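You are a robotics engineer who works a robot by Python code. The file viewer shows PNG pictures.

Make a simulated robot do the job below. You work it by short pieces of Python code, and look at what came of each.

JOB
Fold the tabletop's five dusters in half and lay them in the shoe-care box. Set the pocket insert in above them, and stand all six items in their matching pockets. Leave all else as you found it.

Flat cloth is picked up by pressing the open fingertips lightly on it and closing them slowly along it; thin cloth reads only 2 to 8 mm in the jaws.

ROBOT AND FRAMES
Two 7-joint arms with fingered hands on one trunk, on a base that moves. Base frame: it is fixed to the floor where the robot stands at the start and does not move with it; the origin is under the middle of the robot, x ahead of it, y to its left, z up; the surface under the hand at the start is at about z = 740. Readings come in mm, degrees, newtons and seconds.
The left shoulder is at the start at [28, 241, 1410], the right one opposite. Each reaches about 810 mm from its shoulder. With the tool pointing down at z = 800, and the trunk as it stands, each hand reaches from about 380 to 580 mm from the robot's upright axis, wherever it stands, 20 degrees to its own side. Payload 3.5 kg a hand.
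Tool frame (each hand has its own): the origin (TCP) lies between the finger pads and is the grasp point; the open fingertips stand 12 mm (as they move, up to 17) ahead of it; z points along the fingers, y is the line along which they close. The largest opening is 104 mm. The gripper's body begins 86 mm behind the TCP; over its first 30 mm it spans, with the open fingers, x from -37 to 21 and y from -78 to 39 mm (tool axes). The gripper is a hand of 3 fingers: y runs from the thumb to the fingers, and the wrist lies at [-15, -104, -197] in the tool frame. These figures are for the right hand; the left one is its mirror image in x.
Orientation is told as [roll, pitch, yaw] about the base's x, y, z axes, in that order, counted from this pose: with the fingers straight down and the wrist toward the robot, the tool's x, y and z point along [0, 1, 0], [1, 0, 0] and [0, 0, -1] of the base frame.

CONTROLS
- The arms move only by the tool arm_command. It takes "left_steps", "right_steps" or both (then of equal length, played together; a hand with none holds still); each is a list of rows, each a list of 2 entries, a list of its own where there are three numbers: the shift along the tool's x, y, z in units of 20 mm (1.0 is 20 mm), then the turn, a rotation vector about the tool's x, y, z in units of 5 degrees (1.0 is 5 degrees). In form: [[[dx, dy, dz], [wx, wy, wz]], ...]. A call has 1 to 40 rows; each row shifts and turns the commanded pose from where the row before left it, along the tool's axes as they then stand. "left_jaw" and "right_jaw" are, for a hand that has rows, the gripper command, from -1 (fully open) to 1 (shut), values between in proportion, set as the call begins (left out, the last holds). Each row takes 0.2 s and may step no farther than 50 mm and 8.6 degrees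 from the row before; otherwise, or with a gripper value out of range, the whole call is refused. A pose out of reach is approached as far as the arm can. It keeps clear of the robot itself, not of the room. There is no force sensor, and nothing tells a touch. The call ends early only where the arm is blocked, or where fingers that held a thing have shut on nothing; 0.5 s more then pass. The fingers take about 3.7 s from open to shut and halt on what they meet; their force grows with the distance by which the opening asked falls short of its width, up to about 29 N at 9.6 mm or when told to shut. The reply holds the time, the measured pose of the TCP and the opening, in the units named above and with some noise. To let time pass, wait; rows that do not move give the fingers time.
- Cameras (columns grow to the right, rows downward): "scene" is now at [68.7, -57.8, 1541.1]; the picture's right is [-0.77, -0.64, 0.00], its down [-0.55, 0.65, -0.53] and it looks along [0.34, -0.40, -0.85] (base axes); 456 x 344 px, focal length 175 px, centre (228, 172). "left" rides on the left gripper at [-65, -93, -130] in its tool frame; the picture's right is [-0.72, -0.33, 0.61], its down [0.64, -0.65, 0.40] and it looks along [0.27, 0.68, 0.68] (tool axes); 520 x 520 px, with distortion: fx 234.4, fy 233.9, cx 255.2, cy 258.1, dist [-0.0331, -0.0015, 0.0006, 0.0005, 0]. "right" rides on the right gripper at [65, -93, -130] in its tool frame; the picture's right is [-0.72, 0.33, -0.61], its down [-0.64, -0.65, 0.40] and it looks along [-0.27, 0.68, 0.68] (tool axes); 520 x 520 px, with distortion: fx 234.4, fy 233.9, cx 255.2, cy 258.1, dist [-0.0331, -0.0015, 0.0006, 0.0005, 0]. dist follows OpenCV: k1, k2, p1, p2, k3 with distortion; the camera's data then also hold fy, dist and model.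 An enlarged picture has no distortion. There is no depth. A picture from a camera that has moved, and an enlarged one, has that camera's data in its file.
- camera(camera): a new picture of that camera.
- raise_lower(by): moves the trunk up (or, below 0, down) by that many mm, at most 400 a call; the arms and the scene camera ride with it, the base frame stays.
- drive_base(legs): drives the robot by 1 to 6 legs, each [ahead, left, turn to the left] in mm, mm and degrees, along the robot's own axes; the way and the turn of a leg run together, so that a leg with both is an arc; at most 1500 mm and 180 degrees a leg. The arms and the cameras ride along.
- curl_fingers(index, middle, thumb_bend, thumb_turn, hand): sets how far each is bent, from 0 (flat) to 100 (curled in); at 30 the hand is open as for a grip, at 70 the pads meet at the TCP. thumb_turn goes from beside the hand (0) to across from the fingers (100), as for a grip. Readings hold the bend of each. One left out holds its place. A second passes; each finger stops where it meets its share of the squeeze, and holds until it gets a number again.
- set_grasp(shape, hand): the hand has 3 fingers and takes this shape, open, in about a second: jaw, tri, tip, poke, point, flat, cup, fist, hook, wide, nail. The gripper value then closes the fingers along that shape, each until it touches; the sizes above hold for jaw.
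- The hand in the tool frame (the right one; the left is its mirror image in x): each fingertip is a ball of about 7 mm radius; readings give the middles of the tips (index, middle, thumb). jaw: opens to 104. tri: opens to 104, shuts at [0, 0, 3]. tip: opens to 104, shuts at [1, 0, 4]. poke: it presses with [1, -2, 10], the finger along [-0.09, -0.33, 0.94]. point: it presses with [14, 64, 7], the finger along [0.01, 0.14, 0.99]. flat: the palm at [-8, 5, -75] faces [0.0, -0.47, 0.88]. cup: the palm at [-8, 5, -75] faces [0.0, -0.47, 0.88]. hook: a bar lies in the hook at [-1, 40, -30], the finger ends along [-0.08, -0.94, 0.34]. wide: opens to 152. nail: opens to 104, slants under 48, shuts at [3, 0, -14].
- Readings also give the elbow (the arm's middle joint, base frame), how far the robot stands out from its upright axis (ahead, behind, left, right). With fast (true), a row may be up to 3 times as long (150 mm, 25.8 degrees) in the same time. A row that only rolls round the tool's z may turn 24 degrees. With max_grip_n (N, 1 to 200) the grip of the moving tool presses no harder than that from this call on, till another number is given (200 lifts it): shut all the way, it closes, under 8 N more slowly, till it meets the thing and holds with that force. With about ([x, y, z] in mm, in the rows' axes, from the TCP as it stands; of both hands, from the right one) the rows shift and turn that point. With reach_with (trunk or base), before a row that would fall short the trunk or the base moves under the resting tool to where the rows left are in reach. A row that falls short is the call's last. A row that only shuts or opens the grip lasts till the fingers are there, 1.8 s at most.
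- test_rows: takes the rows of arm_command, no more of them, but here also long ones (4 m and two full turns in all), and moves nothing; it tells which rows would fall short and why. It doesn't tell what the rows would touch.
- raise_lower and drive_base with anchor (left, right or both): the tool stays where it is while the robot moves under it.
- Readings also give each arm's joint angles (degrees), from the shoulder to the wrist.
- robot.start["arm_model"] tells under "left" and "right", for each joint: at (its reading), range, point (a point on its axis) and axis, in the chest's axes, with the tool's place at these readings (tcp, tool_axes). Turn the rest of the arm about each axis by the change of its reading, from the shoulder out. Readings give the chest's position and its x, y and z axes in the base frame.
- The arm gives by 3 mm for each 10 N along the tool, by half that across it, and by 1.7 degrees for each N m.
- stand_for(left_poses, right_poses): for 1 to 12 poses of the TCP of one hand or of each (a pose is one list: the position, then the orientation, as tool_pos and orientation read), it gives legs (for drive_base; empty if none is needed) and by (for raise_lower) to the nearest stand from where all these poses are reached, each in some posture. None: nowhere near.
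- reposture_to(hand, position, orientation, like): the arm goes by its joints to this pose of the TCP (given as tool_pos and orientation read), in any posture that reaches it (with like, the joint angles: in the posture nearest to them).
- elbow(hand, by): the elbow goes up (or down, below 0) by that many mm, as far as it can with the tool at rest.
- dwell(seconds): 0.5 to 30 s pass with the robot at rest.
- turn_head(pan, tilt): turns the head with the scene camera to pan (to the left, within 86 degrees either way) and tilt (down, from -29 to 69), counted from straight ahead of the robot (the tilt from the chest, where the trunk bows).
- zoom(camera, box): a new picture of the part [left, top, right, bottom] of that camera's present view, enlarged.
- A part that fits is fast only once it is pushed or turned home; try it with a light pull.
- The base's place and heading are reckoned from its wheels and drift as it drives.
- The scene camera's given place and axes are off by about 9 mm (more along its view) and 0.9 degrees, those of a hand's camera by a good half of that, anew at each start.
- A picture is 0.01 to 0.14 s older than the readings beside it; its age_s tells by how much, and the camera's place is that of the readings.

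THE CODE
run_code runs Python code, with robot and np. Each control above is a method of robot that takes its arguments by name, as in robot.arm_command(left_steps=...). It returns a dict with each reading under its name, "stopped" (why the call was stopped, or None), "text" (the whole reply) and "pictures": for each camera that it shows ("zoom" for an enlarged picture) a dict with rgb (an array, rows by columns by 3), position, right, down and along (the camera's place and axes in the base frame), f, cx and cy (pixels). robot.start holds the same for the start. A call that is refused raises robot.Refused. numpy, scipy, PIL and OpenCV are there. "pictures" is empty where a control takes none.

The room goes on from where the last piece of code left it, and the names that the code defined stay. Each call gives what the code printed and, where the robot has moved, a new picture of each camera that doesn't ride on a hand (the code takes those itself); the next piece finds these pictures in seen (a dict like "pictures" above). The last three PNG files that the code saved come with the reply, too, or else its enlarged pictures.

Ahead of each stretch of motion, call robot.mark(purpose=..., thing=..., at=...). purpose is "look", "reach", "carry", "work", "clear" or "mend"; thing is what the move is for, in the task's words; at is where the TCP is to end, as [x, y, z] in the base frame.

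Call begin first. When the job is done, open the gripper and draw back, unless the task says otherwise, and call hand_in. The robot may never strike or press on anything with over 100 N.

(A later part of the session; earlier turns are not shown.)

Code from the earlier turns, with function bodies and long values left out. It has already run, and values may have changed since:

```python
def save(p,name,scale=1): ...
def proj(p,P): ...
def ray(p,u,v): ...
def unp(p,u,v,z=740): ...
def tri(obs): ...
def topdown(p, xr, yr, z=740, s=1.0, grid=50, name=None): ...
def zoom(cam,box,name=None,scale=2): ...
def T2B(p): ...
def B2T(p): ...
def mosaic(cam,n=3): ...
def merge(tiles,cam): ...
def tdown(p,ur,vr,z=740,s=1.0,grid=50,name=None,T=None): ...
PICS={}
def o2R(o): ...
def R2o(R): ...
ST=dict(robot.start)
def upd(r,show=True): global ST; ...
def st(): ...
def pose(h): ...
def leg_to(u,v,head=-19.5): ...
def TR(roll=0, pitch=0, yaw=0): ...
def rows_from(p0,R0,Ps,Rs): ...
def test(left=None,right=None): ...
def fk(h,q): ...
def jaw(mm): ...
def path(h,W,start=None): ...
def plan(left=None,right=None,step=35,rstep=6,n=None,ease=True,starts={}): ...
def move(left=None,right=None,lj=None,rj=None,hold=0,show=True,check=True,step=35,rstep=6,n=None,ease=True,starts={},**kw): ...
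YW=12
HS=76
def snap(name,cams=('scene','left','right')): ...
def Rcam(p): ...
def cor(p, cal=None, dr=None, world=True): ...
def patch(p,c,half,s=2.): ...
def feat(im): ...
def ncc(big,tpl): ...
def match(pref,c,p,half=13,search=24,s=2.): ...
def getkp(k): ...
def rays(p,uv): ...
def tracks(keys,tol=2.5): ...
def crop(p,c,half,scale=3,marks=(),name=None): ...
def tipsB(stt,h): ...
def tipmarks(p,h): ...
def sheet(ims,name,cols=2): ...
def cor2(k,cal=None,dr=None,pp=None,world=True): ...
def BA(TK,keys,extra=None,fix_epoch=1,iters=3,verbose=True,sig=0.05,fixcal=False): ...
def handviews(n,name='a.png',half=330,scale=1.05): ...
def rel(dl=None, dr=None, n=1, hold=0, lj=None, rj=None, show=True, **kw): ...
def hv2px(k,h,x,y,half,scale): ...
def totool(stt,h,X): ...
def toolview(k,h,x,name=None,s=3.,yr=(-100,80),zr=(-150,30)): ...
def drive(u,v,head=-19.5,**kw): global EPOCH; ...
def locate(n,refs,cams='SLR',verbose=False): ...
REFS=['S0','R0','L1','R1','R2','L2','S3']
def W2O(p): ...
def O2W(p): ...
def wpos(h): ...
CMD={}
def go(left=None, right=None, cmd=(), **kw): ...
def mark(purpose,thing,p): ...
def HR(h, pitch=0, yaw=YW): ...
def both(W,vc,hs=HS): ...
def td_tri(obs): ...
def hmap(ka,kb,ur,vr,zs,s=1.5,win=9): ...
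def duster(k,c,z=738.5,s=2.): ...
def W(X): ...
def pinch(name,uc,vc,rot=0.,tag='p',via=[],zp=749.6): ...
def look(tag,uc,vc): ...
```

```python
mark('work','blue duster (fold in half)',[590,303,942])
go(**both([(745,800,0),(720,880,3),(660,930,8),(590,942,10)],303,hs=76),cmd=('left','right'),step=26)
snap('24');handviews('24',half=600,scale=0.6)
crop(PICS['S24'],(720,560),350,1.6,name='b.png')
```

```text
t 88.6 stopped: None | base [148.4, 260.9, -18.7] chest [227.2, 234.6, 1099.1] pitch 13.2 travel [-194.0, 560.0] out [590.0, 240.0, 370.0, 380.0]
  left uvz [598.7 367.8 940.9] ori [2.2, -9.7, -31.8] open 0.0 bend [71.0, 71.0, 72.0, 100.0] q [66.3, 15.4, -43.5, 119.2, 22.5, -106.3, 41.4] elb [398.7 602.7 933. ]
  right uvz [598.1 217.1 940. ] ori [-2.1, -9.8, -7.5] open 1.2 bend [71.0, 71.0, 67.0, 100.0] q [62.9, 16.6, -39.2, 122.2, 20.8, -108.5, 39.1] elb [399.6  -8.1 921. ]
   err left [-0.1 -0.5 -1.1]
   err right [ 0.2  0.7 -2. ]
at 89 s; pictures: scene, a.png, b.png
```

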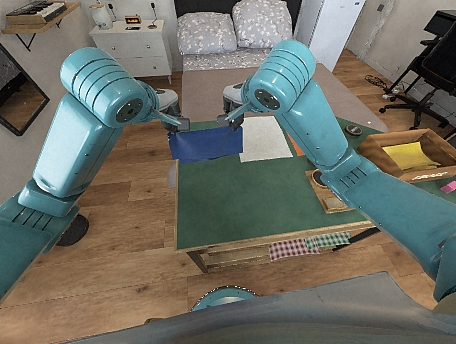

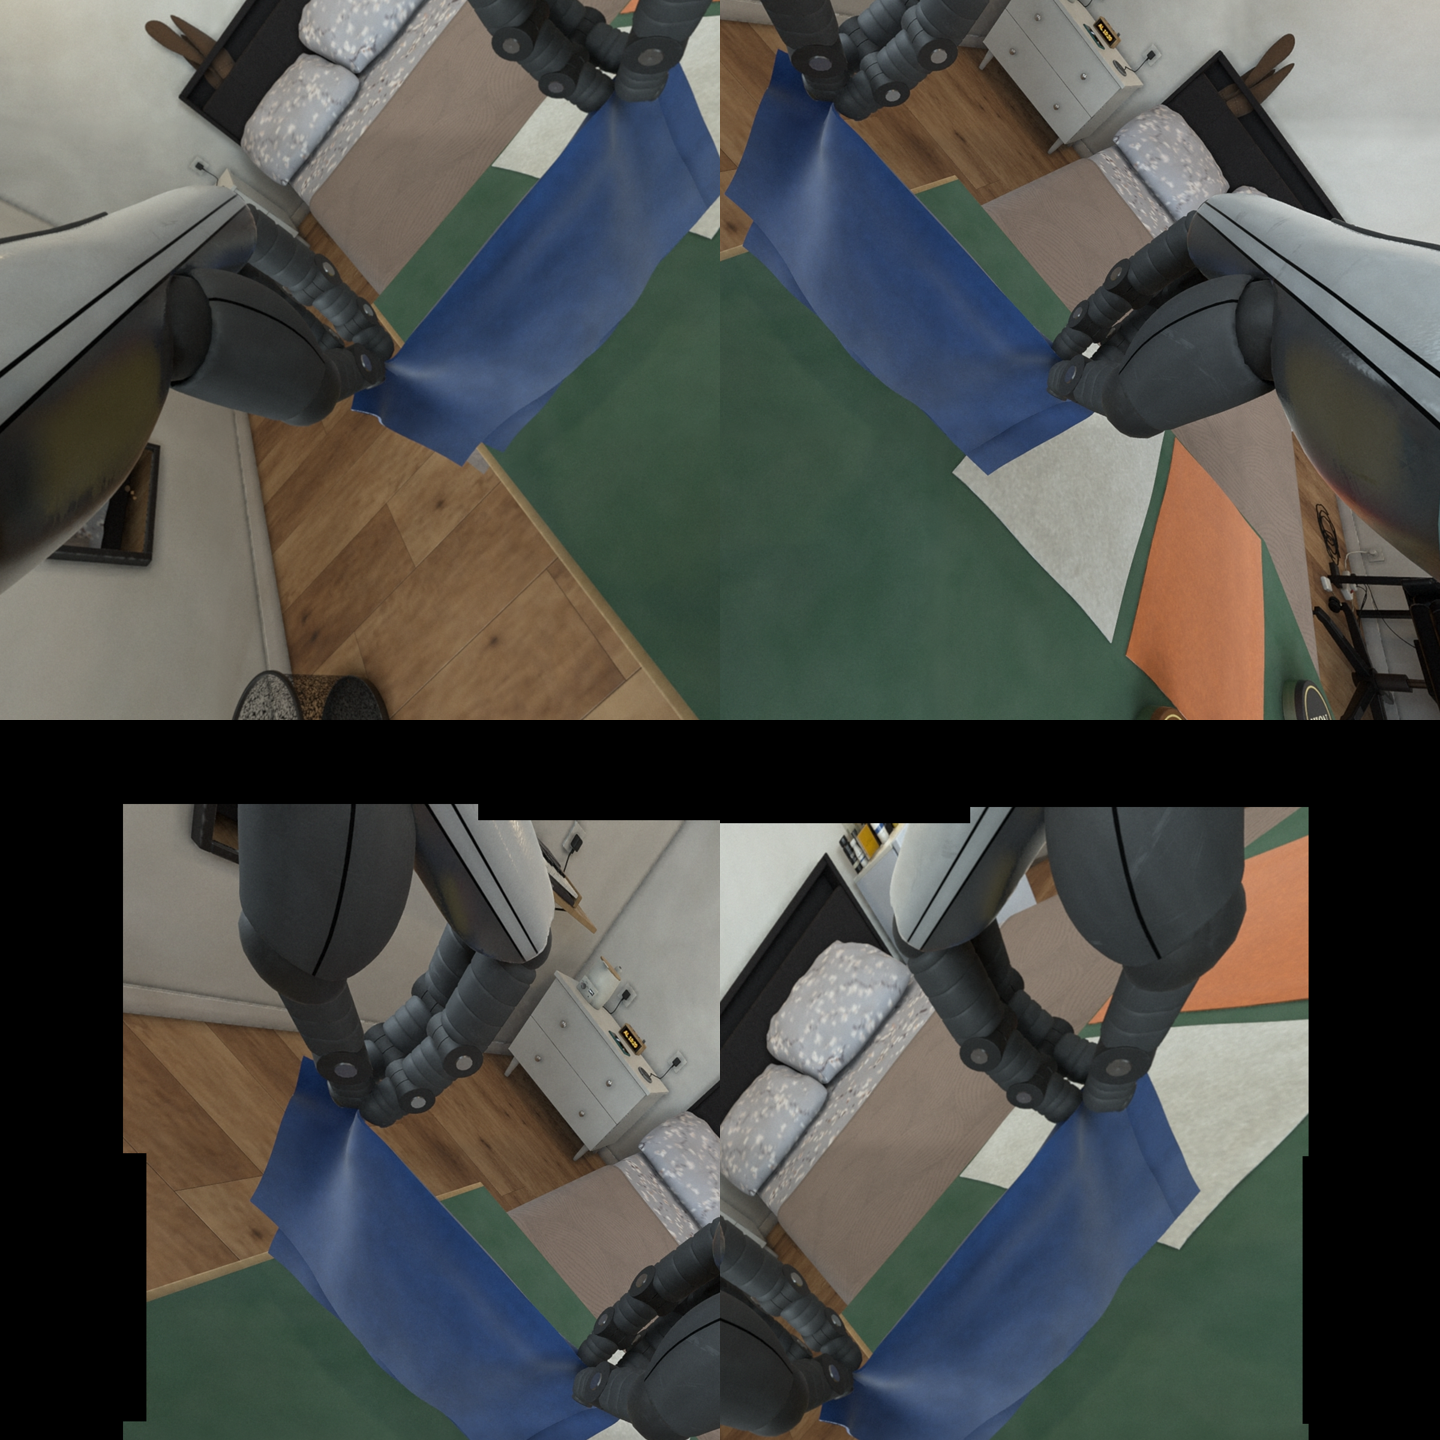

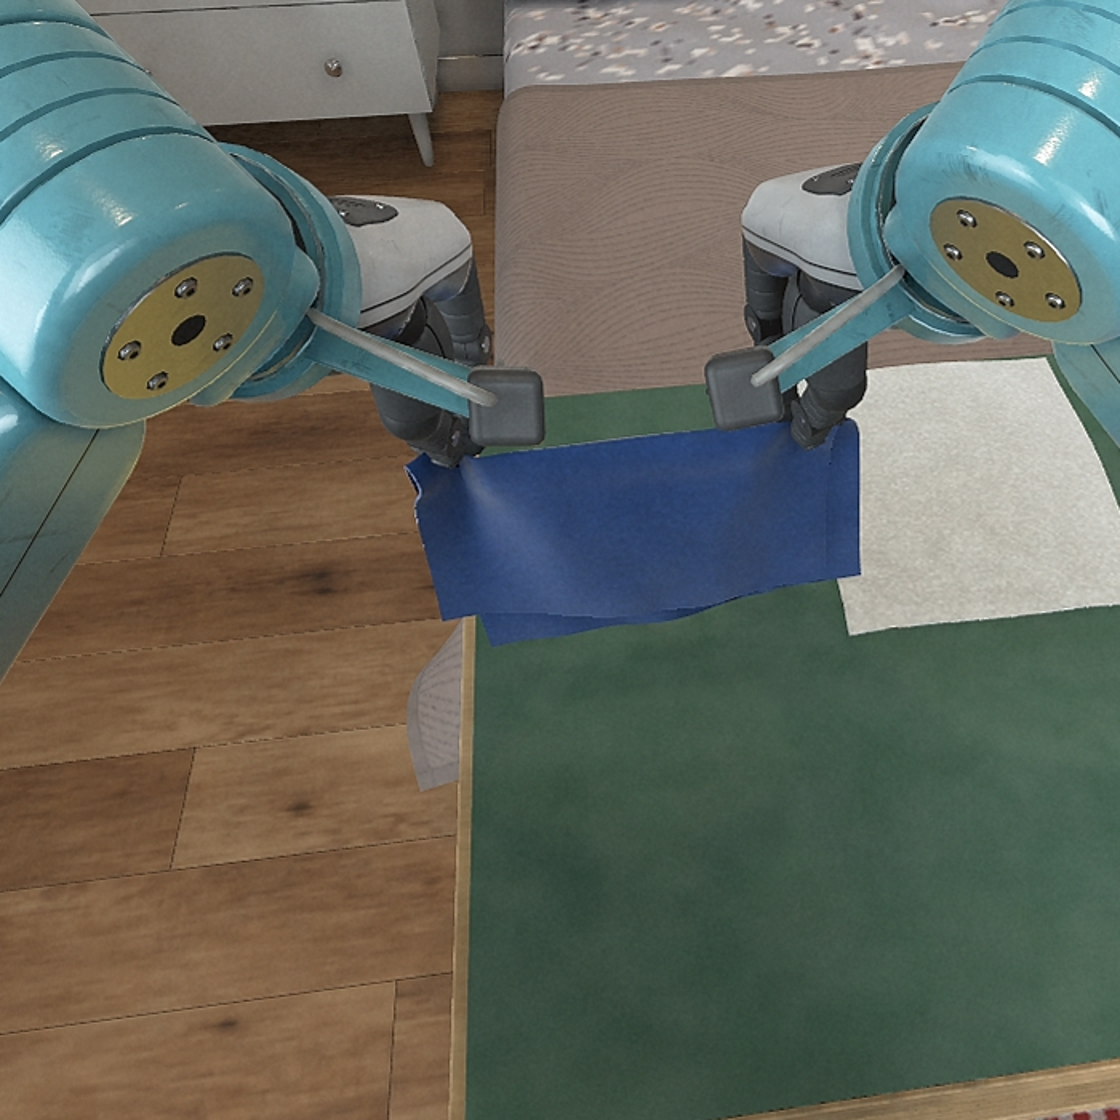

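```python
oS=(720-350,560-350)
for n,h,a,b,c in(('near left','left',(462,465),(251,480),(441,620)),('far left','left',(491,455),(269,533),(493,645)),('far right','right',(479,470),(268,475),(860,574)),('near right','right',(458,490),(255,458),(829,576))):
    X,r=tri([hv2px('L24',h,*a,600,.6),hv2px('R24',h,*b,600,.6),(cor2('S24'),oS[0]+c[0]/1.6,oS[1]+c[1]/1.6)]);print(n,W(X),r)
print(wpos('left'),wpos('right'))
handviews('24',half=260,scale=1.35)
```

```text
near left [592.8 409.  822.5] [1.1 0.6 0.7]
far left [597.9 392.9 792.6] [4.6 2.  3.1]
far right [590.6 193.  826.4] [0.4 0.2 0.6]
near right [589.4 208.5 829.7] [0.4 1.8 2.1]
[589.9 378.4 940.9] [590.2 227.7 940. ]
at 89 s; pictures: a.png
```

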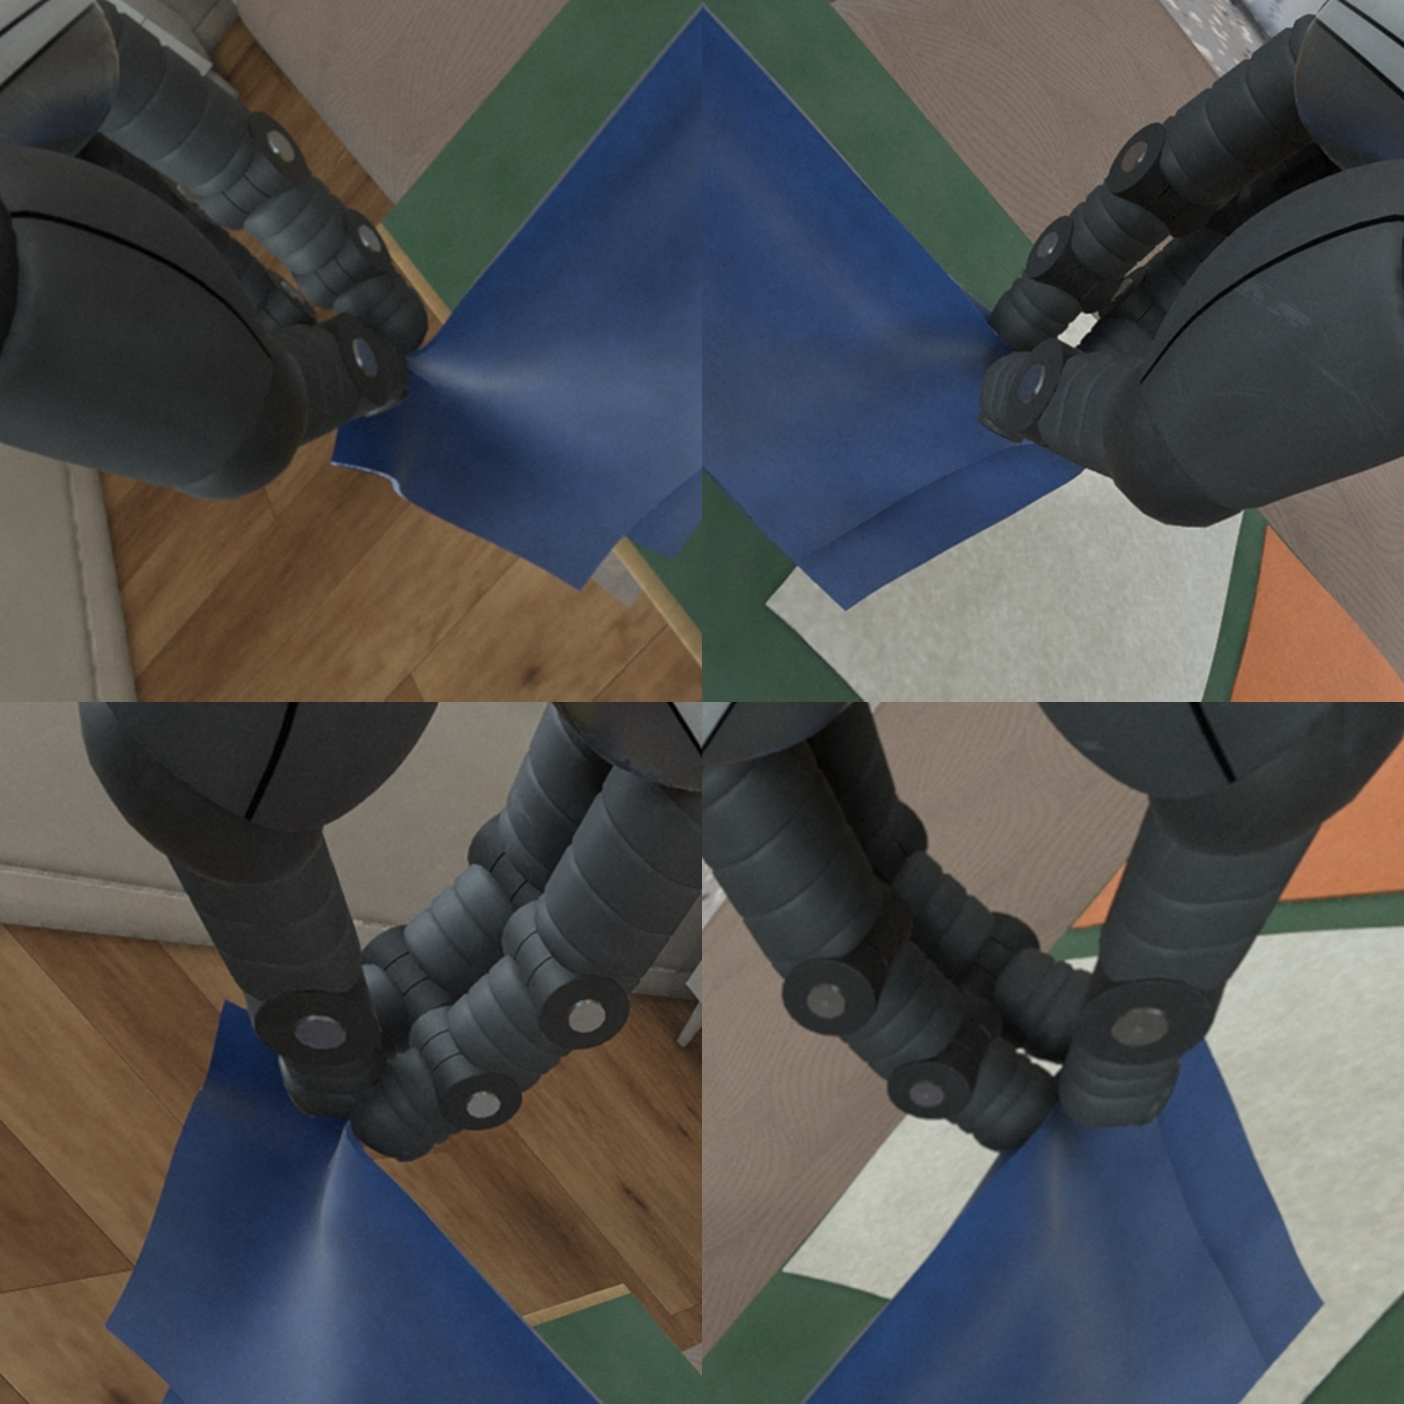

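```python
mark('mend','blue duster',[545,303,764])
go(**both([(700,915,3),(712,897,0),(680,866,0),(620,840,0),(570,792,0),(545,764,0)],303,hs=75.5),step=24)
snap('25');handviews('25',half=600,scale=0.6)
sheet([tdown(cor2(k+'25'),(500,700),(180,430),z=741,s=2,grid=20) for k in 'SLR'],'b.png',3)
```

```text
t 93.2 stopped: None | base [148.4, 260.9, -18.7] chest [226.9, 234.7, 1100.0] pitch 13.2 travel [-194.0, 560.0] out [550.0, 240.0, 410.0, 410.0]
  left uvz [554.1 368.1 763.9] ori [0.3, -0.2, -31.9] open 0.0 bend [71.0, 71.0, 72.0, 100.0] q [48.4, 23.0, -54.8, 115.6, 16.2, -89.1, 47.6] elb [328.2 637.1 871. ]
  right uvz [552.7 217.2 764.6] ori [-0.1, -0.2, -8.1] open 0.0 bend [70.0, 71.0, 69.0, 100.0] q [43.5, 23.9, -49.2, 118.7, 13.9, -91.0, 45.6] elb [320.6 -42.4 859. ]
   err left [ 0.3 -0.1 -0.1]
   err right [-0.2  0.1  0.6]
at 93 s; pictures: scene, a.png, b.png
```

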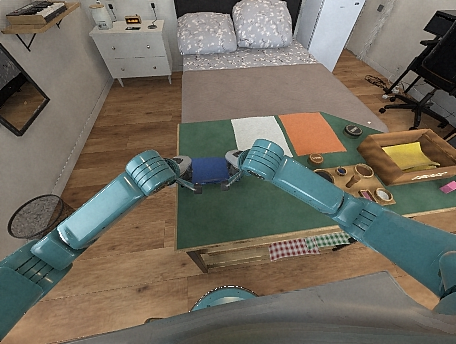

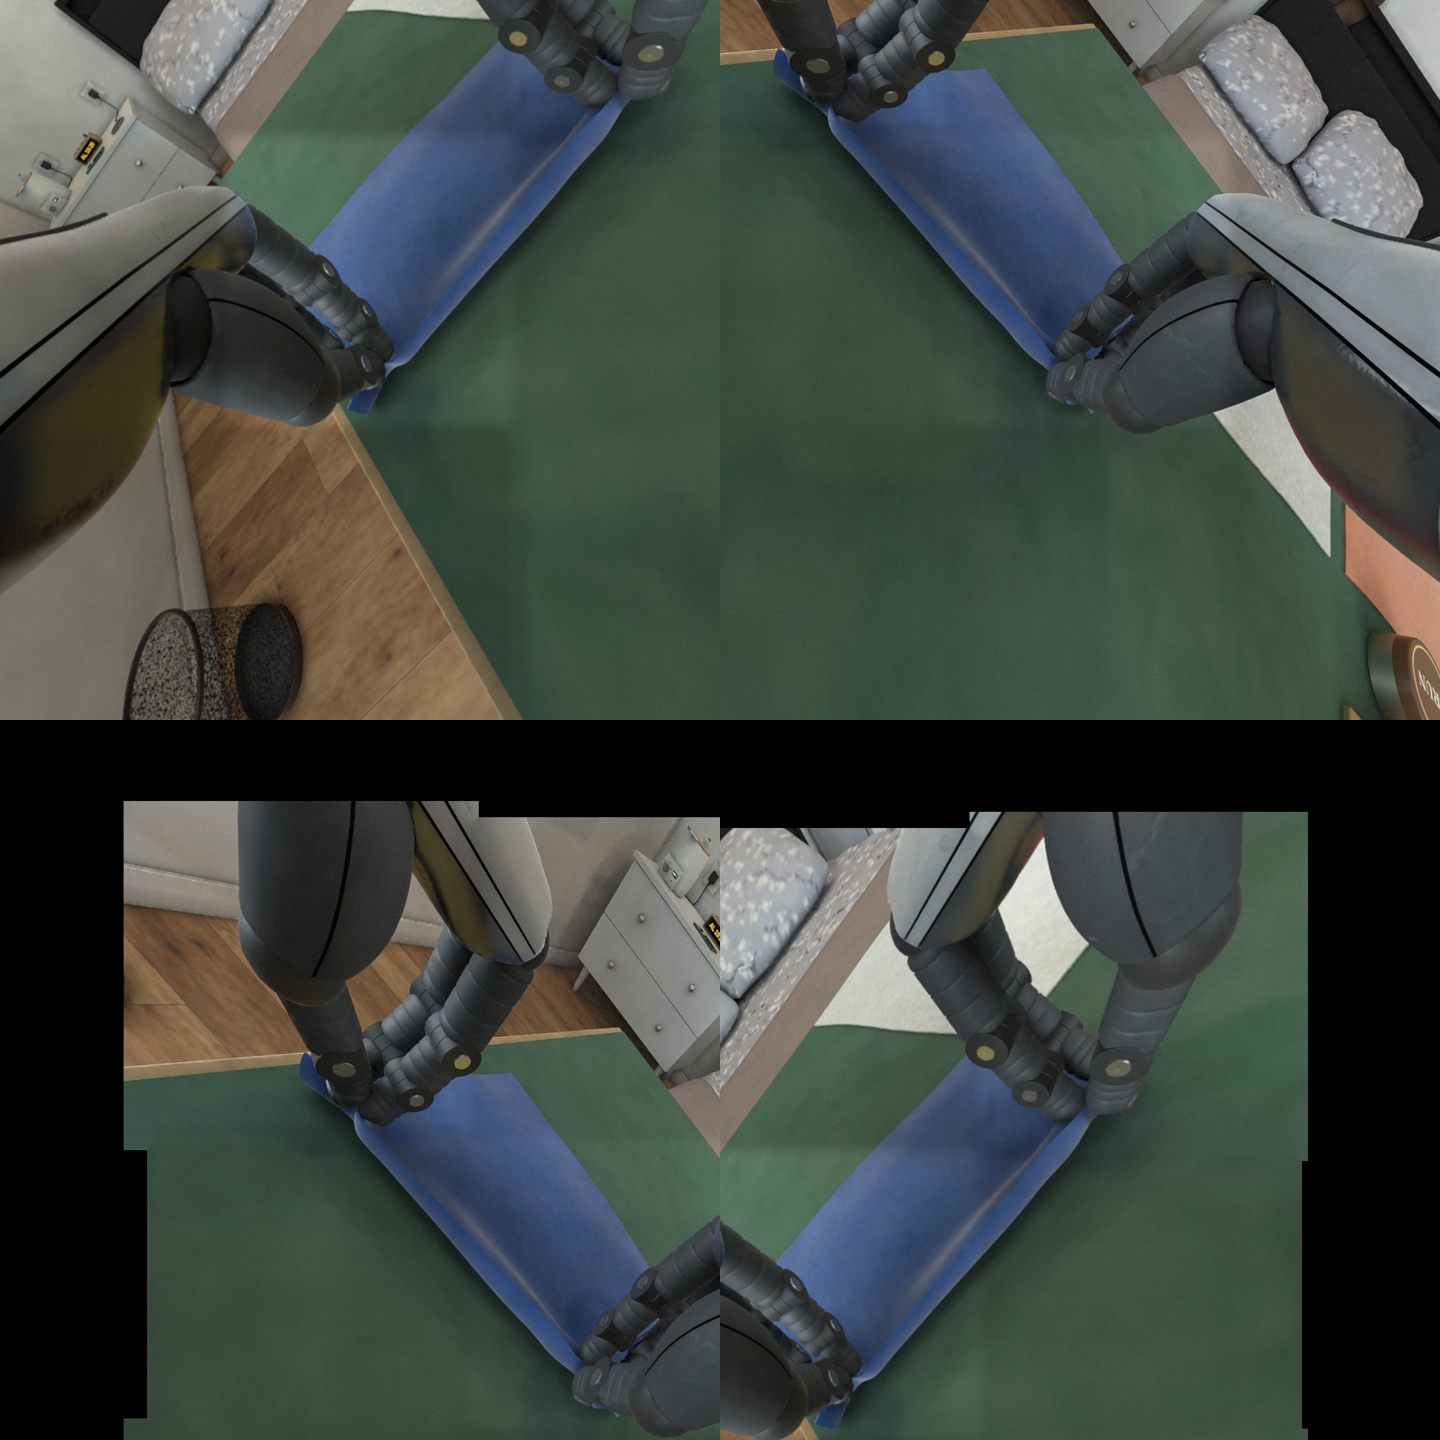

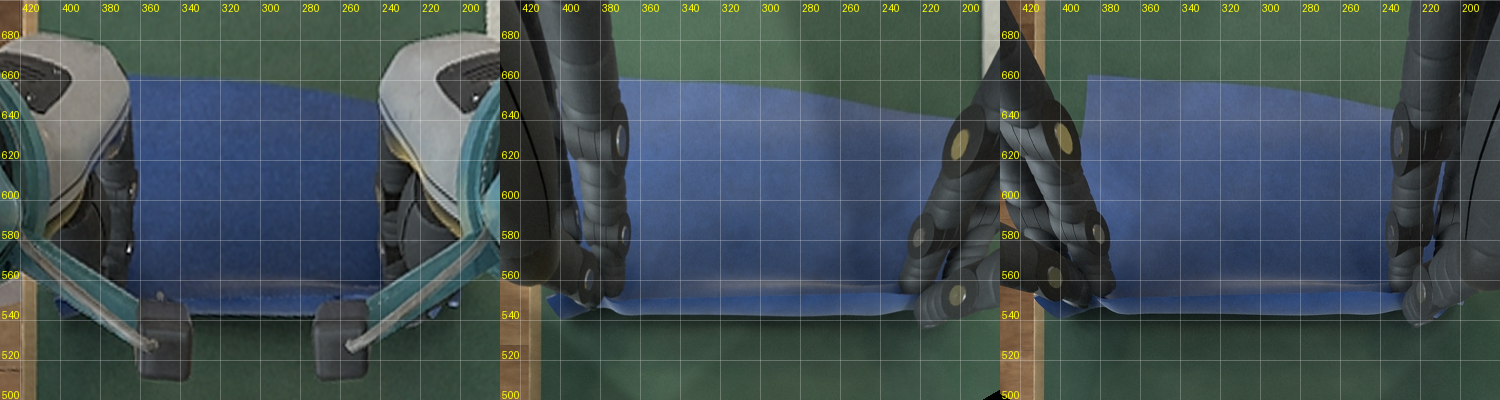

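```python
r=rel([0,0,5],None,hold=7,lj=jaw(44))
snap('26');handviews('26',half=420,scale=0.8)
sheet([tdown(cor2(k+'26'),(500,700),(180,430),z=741,s=2,grid=20) for k in 'SLR'],'b.png',3)
```

```text
t 94.9 stopped: None | base [148.4, 260.9, -18.7] chest [226.9, 234.7, 1100.0] pitch 13.2 travel [-194.0, 560.0] out [570.0, 240.0, 410.0, 410.0]
  left uvz [554.3 369.2 768.9] ori [0.3, -0.1, -31.9] open 44.0 bend [53.0, 53.0, 53.0, 100.0] q [48.9, 23.0, -54.4, 116.1, 16.8, -89.9, 47.4] elb [330.  637.8 872. ]
  right uvz [553.1 216.4 764.4] ori [-0.2, -0.1, -8.1] open 0.0 bend [70.0, 71.0, 69.0, 100.0] q [43.5, 24.0, -49.1, 118.6, 14.0, -91.1, 45.4] elb [320.9 -43.4 859. ]
  tips [[-6.3, 29.6, 3.9], [11.2, 28.7, 4.0], [0.1, -30.3, 3.0]] [[5.9, 4.1, 3.7], [-13.8, 2.8, 2.9], [1.0, -10.0, 2.8]]
at 95 s; pictures: scene, a.png, b.png
```

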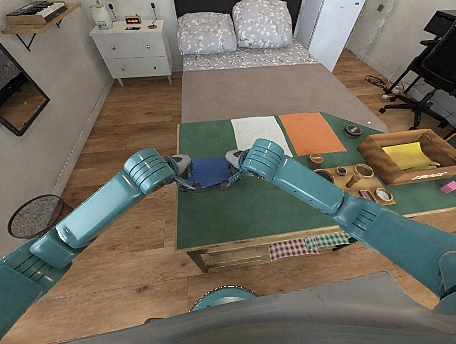

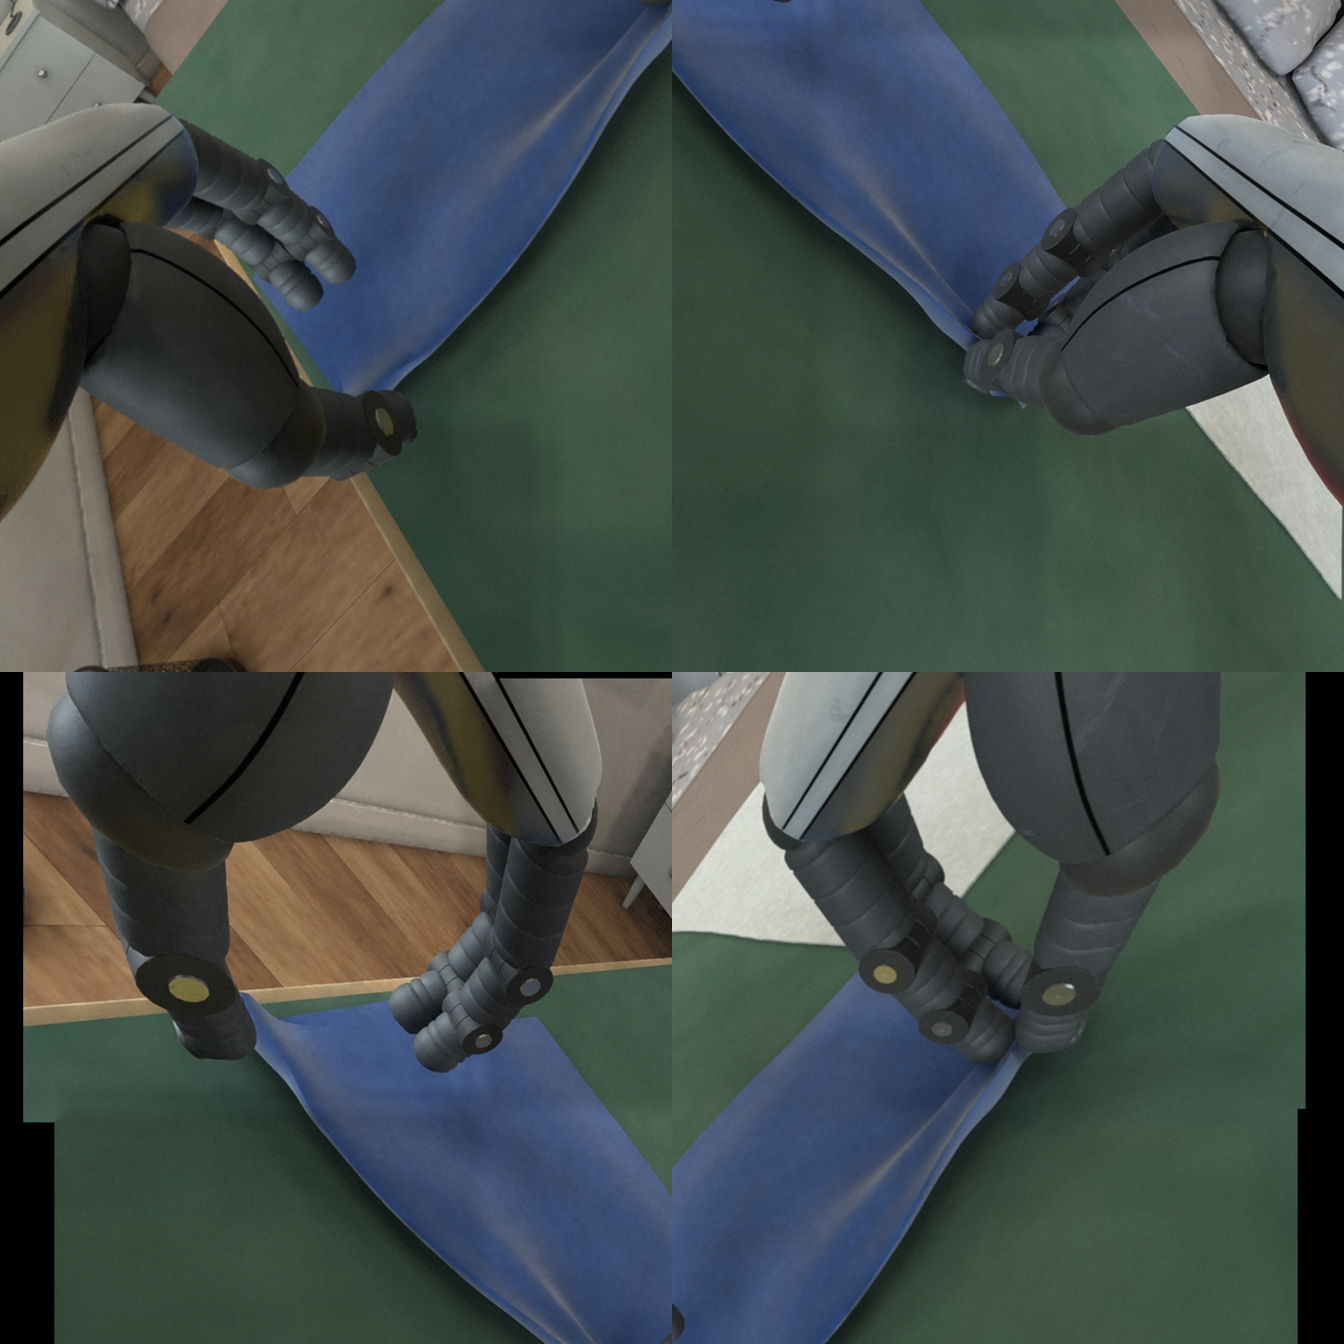

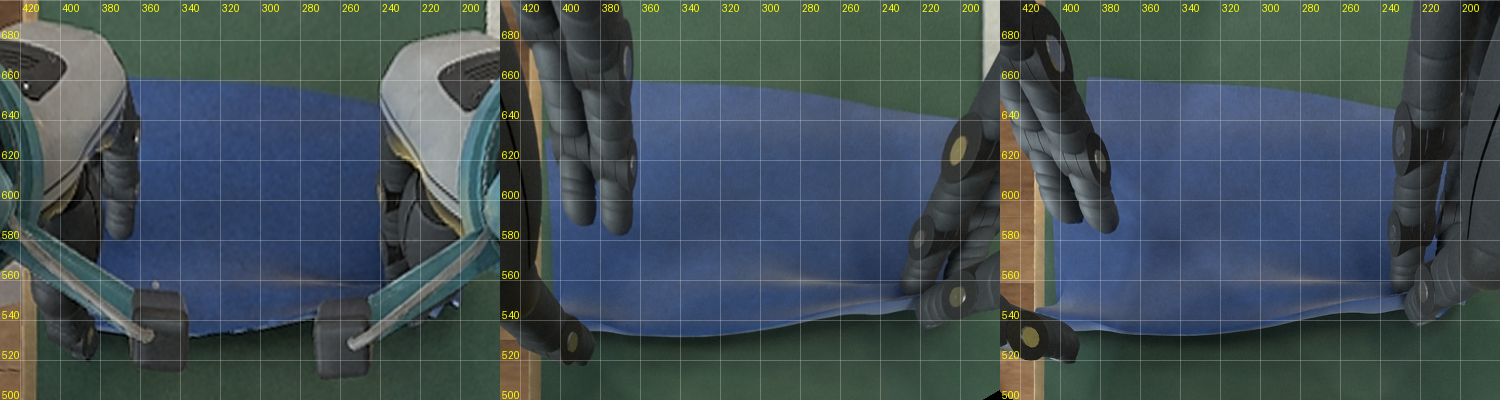

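```python
go(left=[([544,378,758],HR('left')),([544,378,750.3],HR('left'))],step=10)
print(ST['left_fingertips'])
r=rel([0,0,0],None,hold=0,lj=jaw(30))
snap('27');handviews('27',half=420,scale=0.8)
sheet([tdown(cor2(k+'27'),(500,700),(180,430),z=741,s=2,grid=20) for k in 'SLR'],'b.png',3)
```

```text
t 95.8 stopped: None | base [148.4, 260.9, -18.7] chest [226.5, 234.8, 1100.1] pitch 13.1 travel [-194.0, 560.0] out [570.0, 240.0, 410.0, 410.0]
  left uvz [553.5 367.  752.6] ori [-0.2, -0.5, -31.9] open 44.0 bend [53.0, 53.0, 53.0, 100.0] q [47.0, 23.2, -55.1, 114.7, 15.0, -86.7, 47.7] elb [321.5 637.9 867. ]
  right uvz [552.8 216.6 764.7] ori [-0.2, -0.1, -8.1] open 0.0 bend [70.0, 71.0, 69.0, 100.0] q [43.5, 23.9, -49.1, 118.6, 14.0, -91.0, 45.4] elb [320.9 -43.4 860. ]
   err left [ 0.8 -0.6  2.3]
[[-6.3, 29.6, 3.9], [11.3, 29.1, 2.2], [0.1, -30.3, 3.0]]
t 97.1 stopped: None | base [148.3, 260.9, -18.7] chest [226.8, 234.6, 1100.0] pitch 13.2 travel [-194.0, 560.0] out [560.0, 240.0, 410.0, 410.0]
  left uvz [553.2 366.9 751. ] ori [-0.2, -0.3, -31.9] open 22.4 bend [70.0, 64.0, 64.0, 100.0] q [46.9, 23.2, -55.2, 114.6, 15.0, -86.6, 47.7] elb [321.5 637.9 866. ]
  right uvz [552.9 216.6 764.6] ori [-0.2, -0.1, -8.1] open 0.0 bend [70.0, 71.0, 69.0, 100.0] q [43.5, 23.9, -49.1, 118.6, 14.0, -91.1, 45.4] elb [320.9 -43.4 859. ]
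  tips [[-4.7, 11.1, 0.9], [10.5, 17.4, 2.4], [-1.5, -7.3, -0.5]] [[5.9, 4.1, 3.7], [-13.8, 2.8, 2.9], [1.0, -10.0, 2.8]]
at 98 s; pictures: scene, a.png, b.png
```

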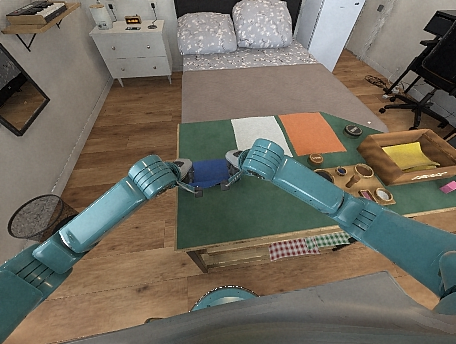

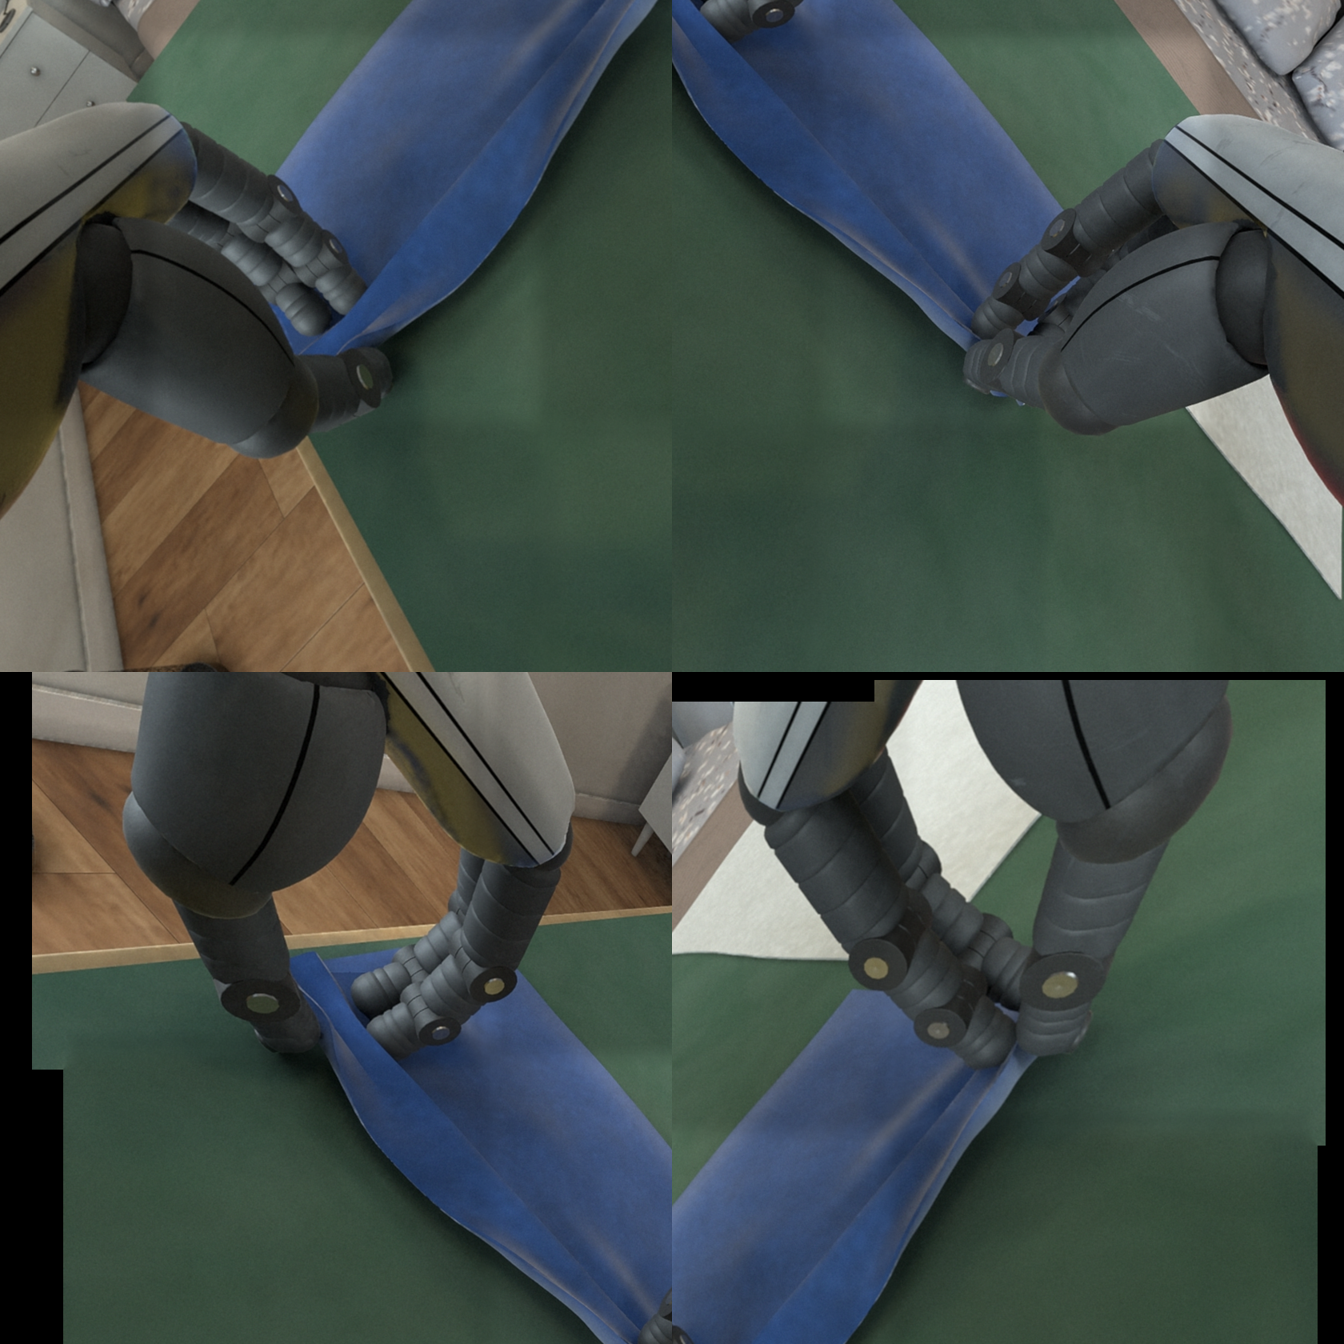

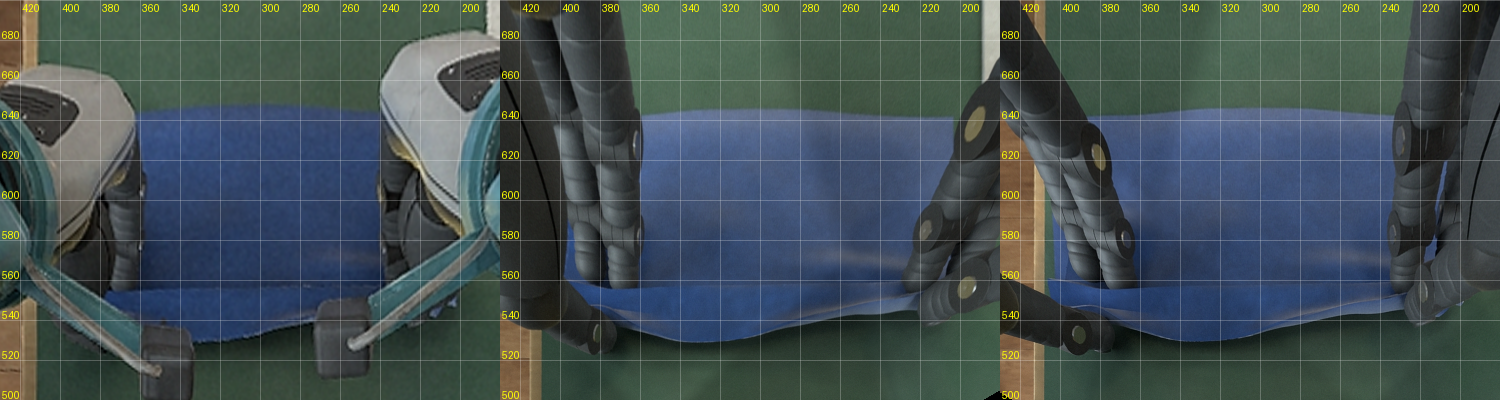

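```python
r=rel([0,0,0],None,hold=1,lj=1)
print(ST['stopped'])
if ST['stopped'] is None and ST['left_opening']>2:
    mark('work','blue duster (fold in half)',[590,303,942])
    go(**both([(548,800,0),(565,880,5),(588,940,10)],302.5,hs=75),cmd=('left',),step=26)
snap('28');handviews('28',half=600,scale=0.6)
crop(PICS['S28'],(720,560),350,1.6,name='b.png')
```

```text
t 98.8 stopped: None | base [148.4, 260.9, -18.7] chest [226.7, 234.8, 1100.0] pitch 13.2 travel [-194.0, 560.0] out [550.0, 240.0, 410.0, 410.0]
  left uvz [553.1 366.4 751.9] ori [-0.3, -0.3, -31.9] open 8.0 bend [70.0, 70.0, 68.0, 100.0] q [47.0, 23.1, -55.1, 114.6, 15.1, -86.7, 47.7] elb [321.5 637.9 866. ]
  right uvz [552.8 217.1 764.6] ori [-0.2, -0.1, -8.1] open 0.0 bend [70.0, 71.0, 69.0, 100.0] q [43.5, 23.9, -49.1, 118.6, 14.0, -91.0, 45.5] elb [320.6 -42.4 859. ]
  tips [[-3.7, 8.3, 3.1], [9.7, 7.8, 2.1], [-0.1, -5.9, 0.1]] [[5.9, 4.1, 3.7], [-13.8, 2.8, 2.9], [1.0, -10.0, 2.8]]
None
t 102.0 stopped: None | base [148.4, 260.9, -18.7] chest [227.0, 234.6, 1099.7] pitch 13.2 travel [-194.0, 560.0] out [590.0, 240.0, 380.0, 390.0]
  left uvz [597.  366.2 940.3] ori [1.9, -9.8, -32.1] open 0.8 bend [69.0, 71.0, 70.0, 100.0] q [67.8, 17.3, -45.8, 119.5, 24.6, -104.8, 44.1] elb [400.7 611.9 941. ]
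  right uvz [596.2 215.7 940. ] ori [-2.1, -9.8, -7.3] open 0.0 bend [70.0, 71.0, 69.0, 100.0] q [64.2, 18.7, -41.0, 122.6, 22.9, -107.6, 41.5] elb [400.7 -17.2 928. ]
   err left [ 0.2 -0.7  0.3]
   err right [ 0.3 -1.2  0. ]
at 104 s; pictures: scene, a.png, b.png
```

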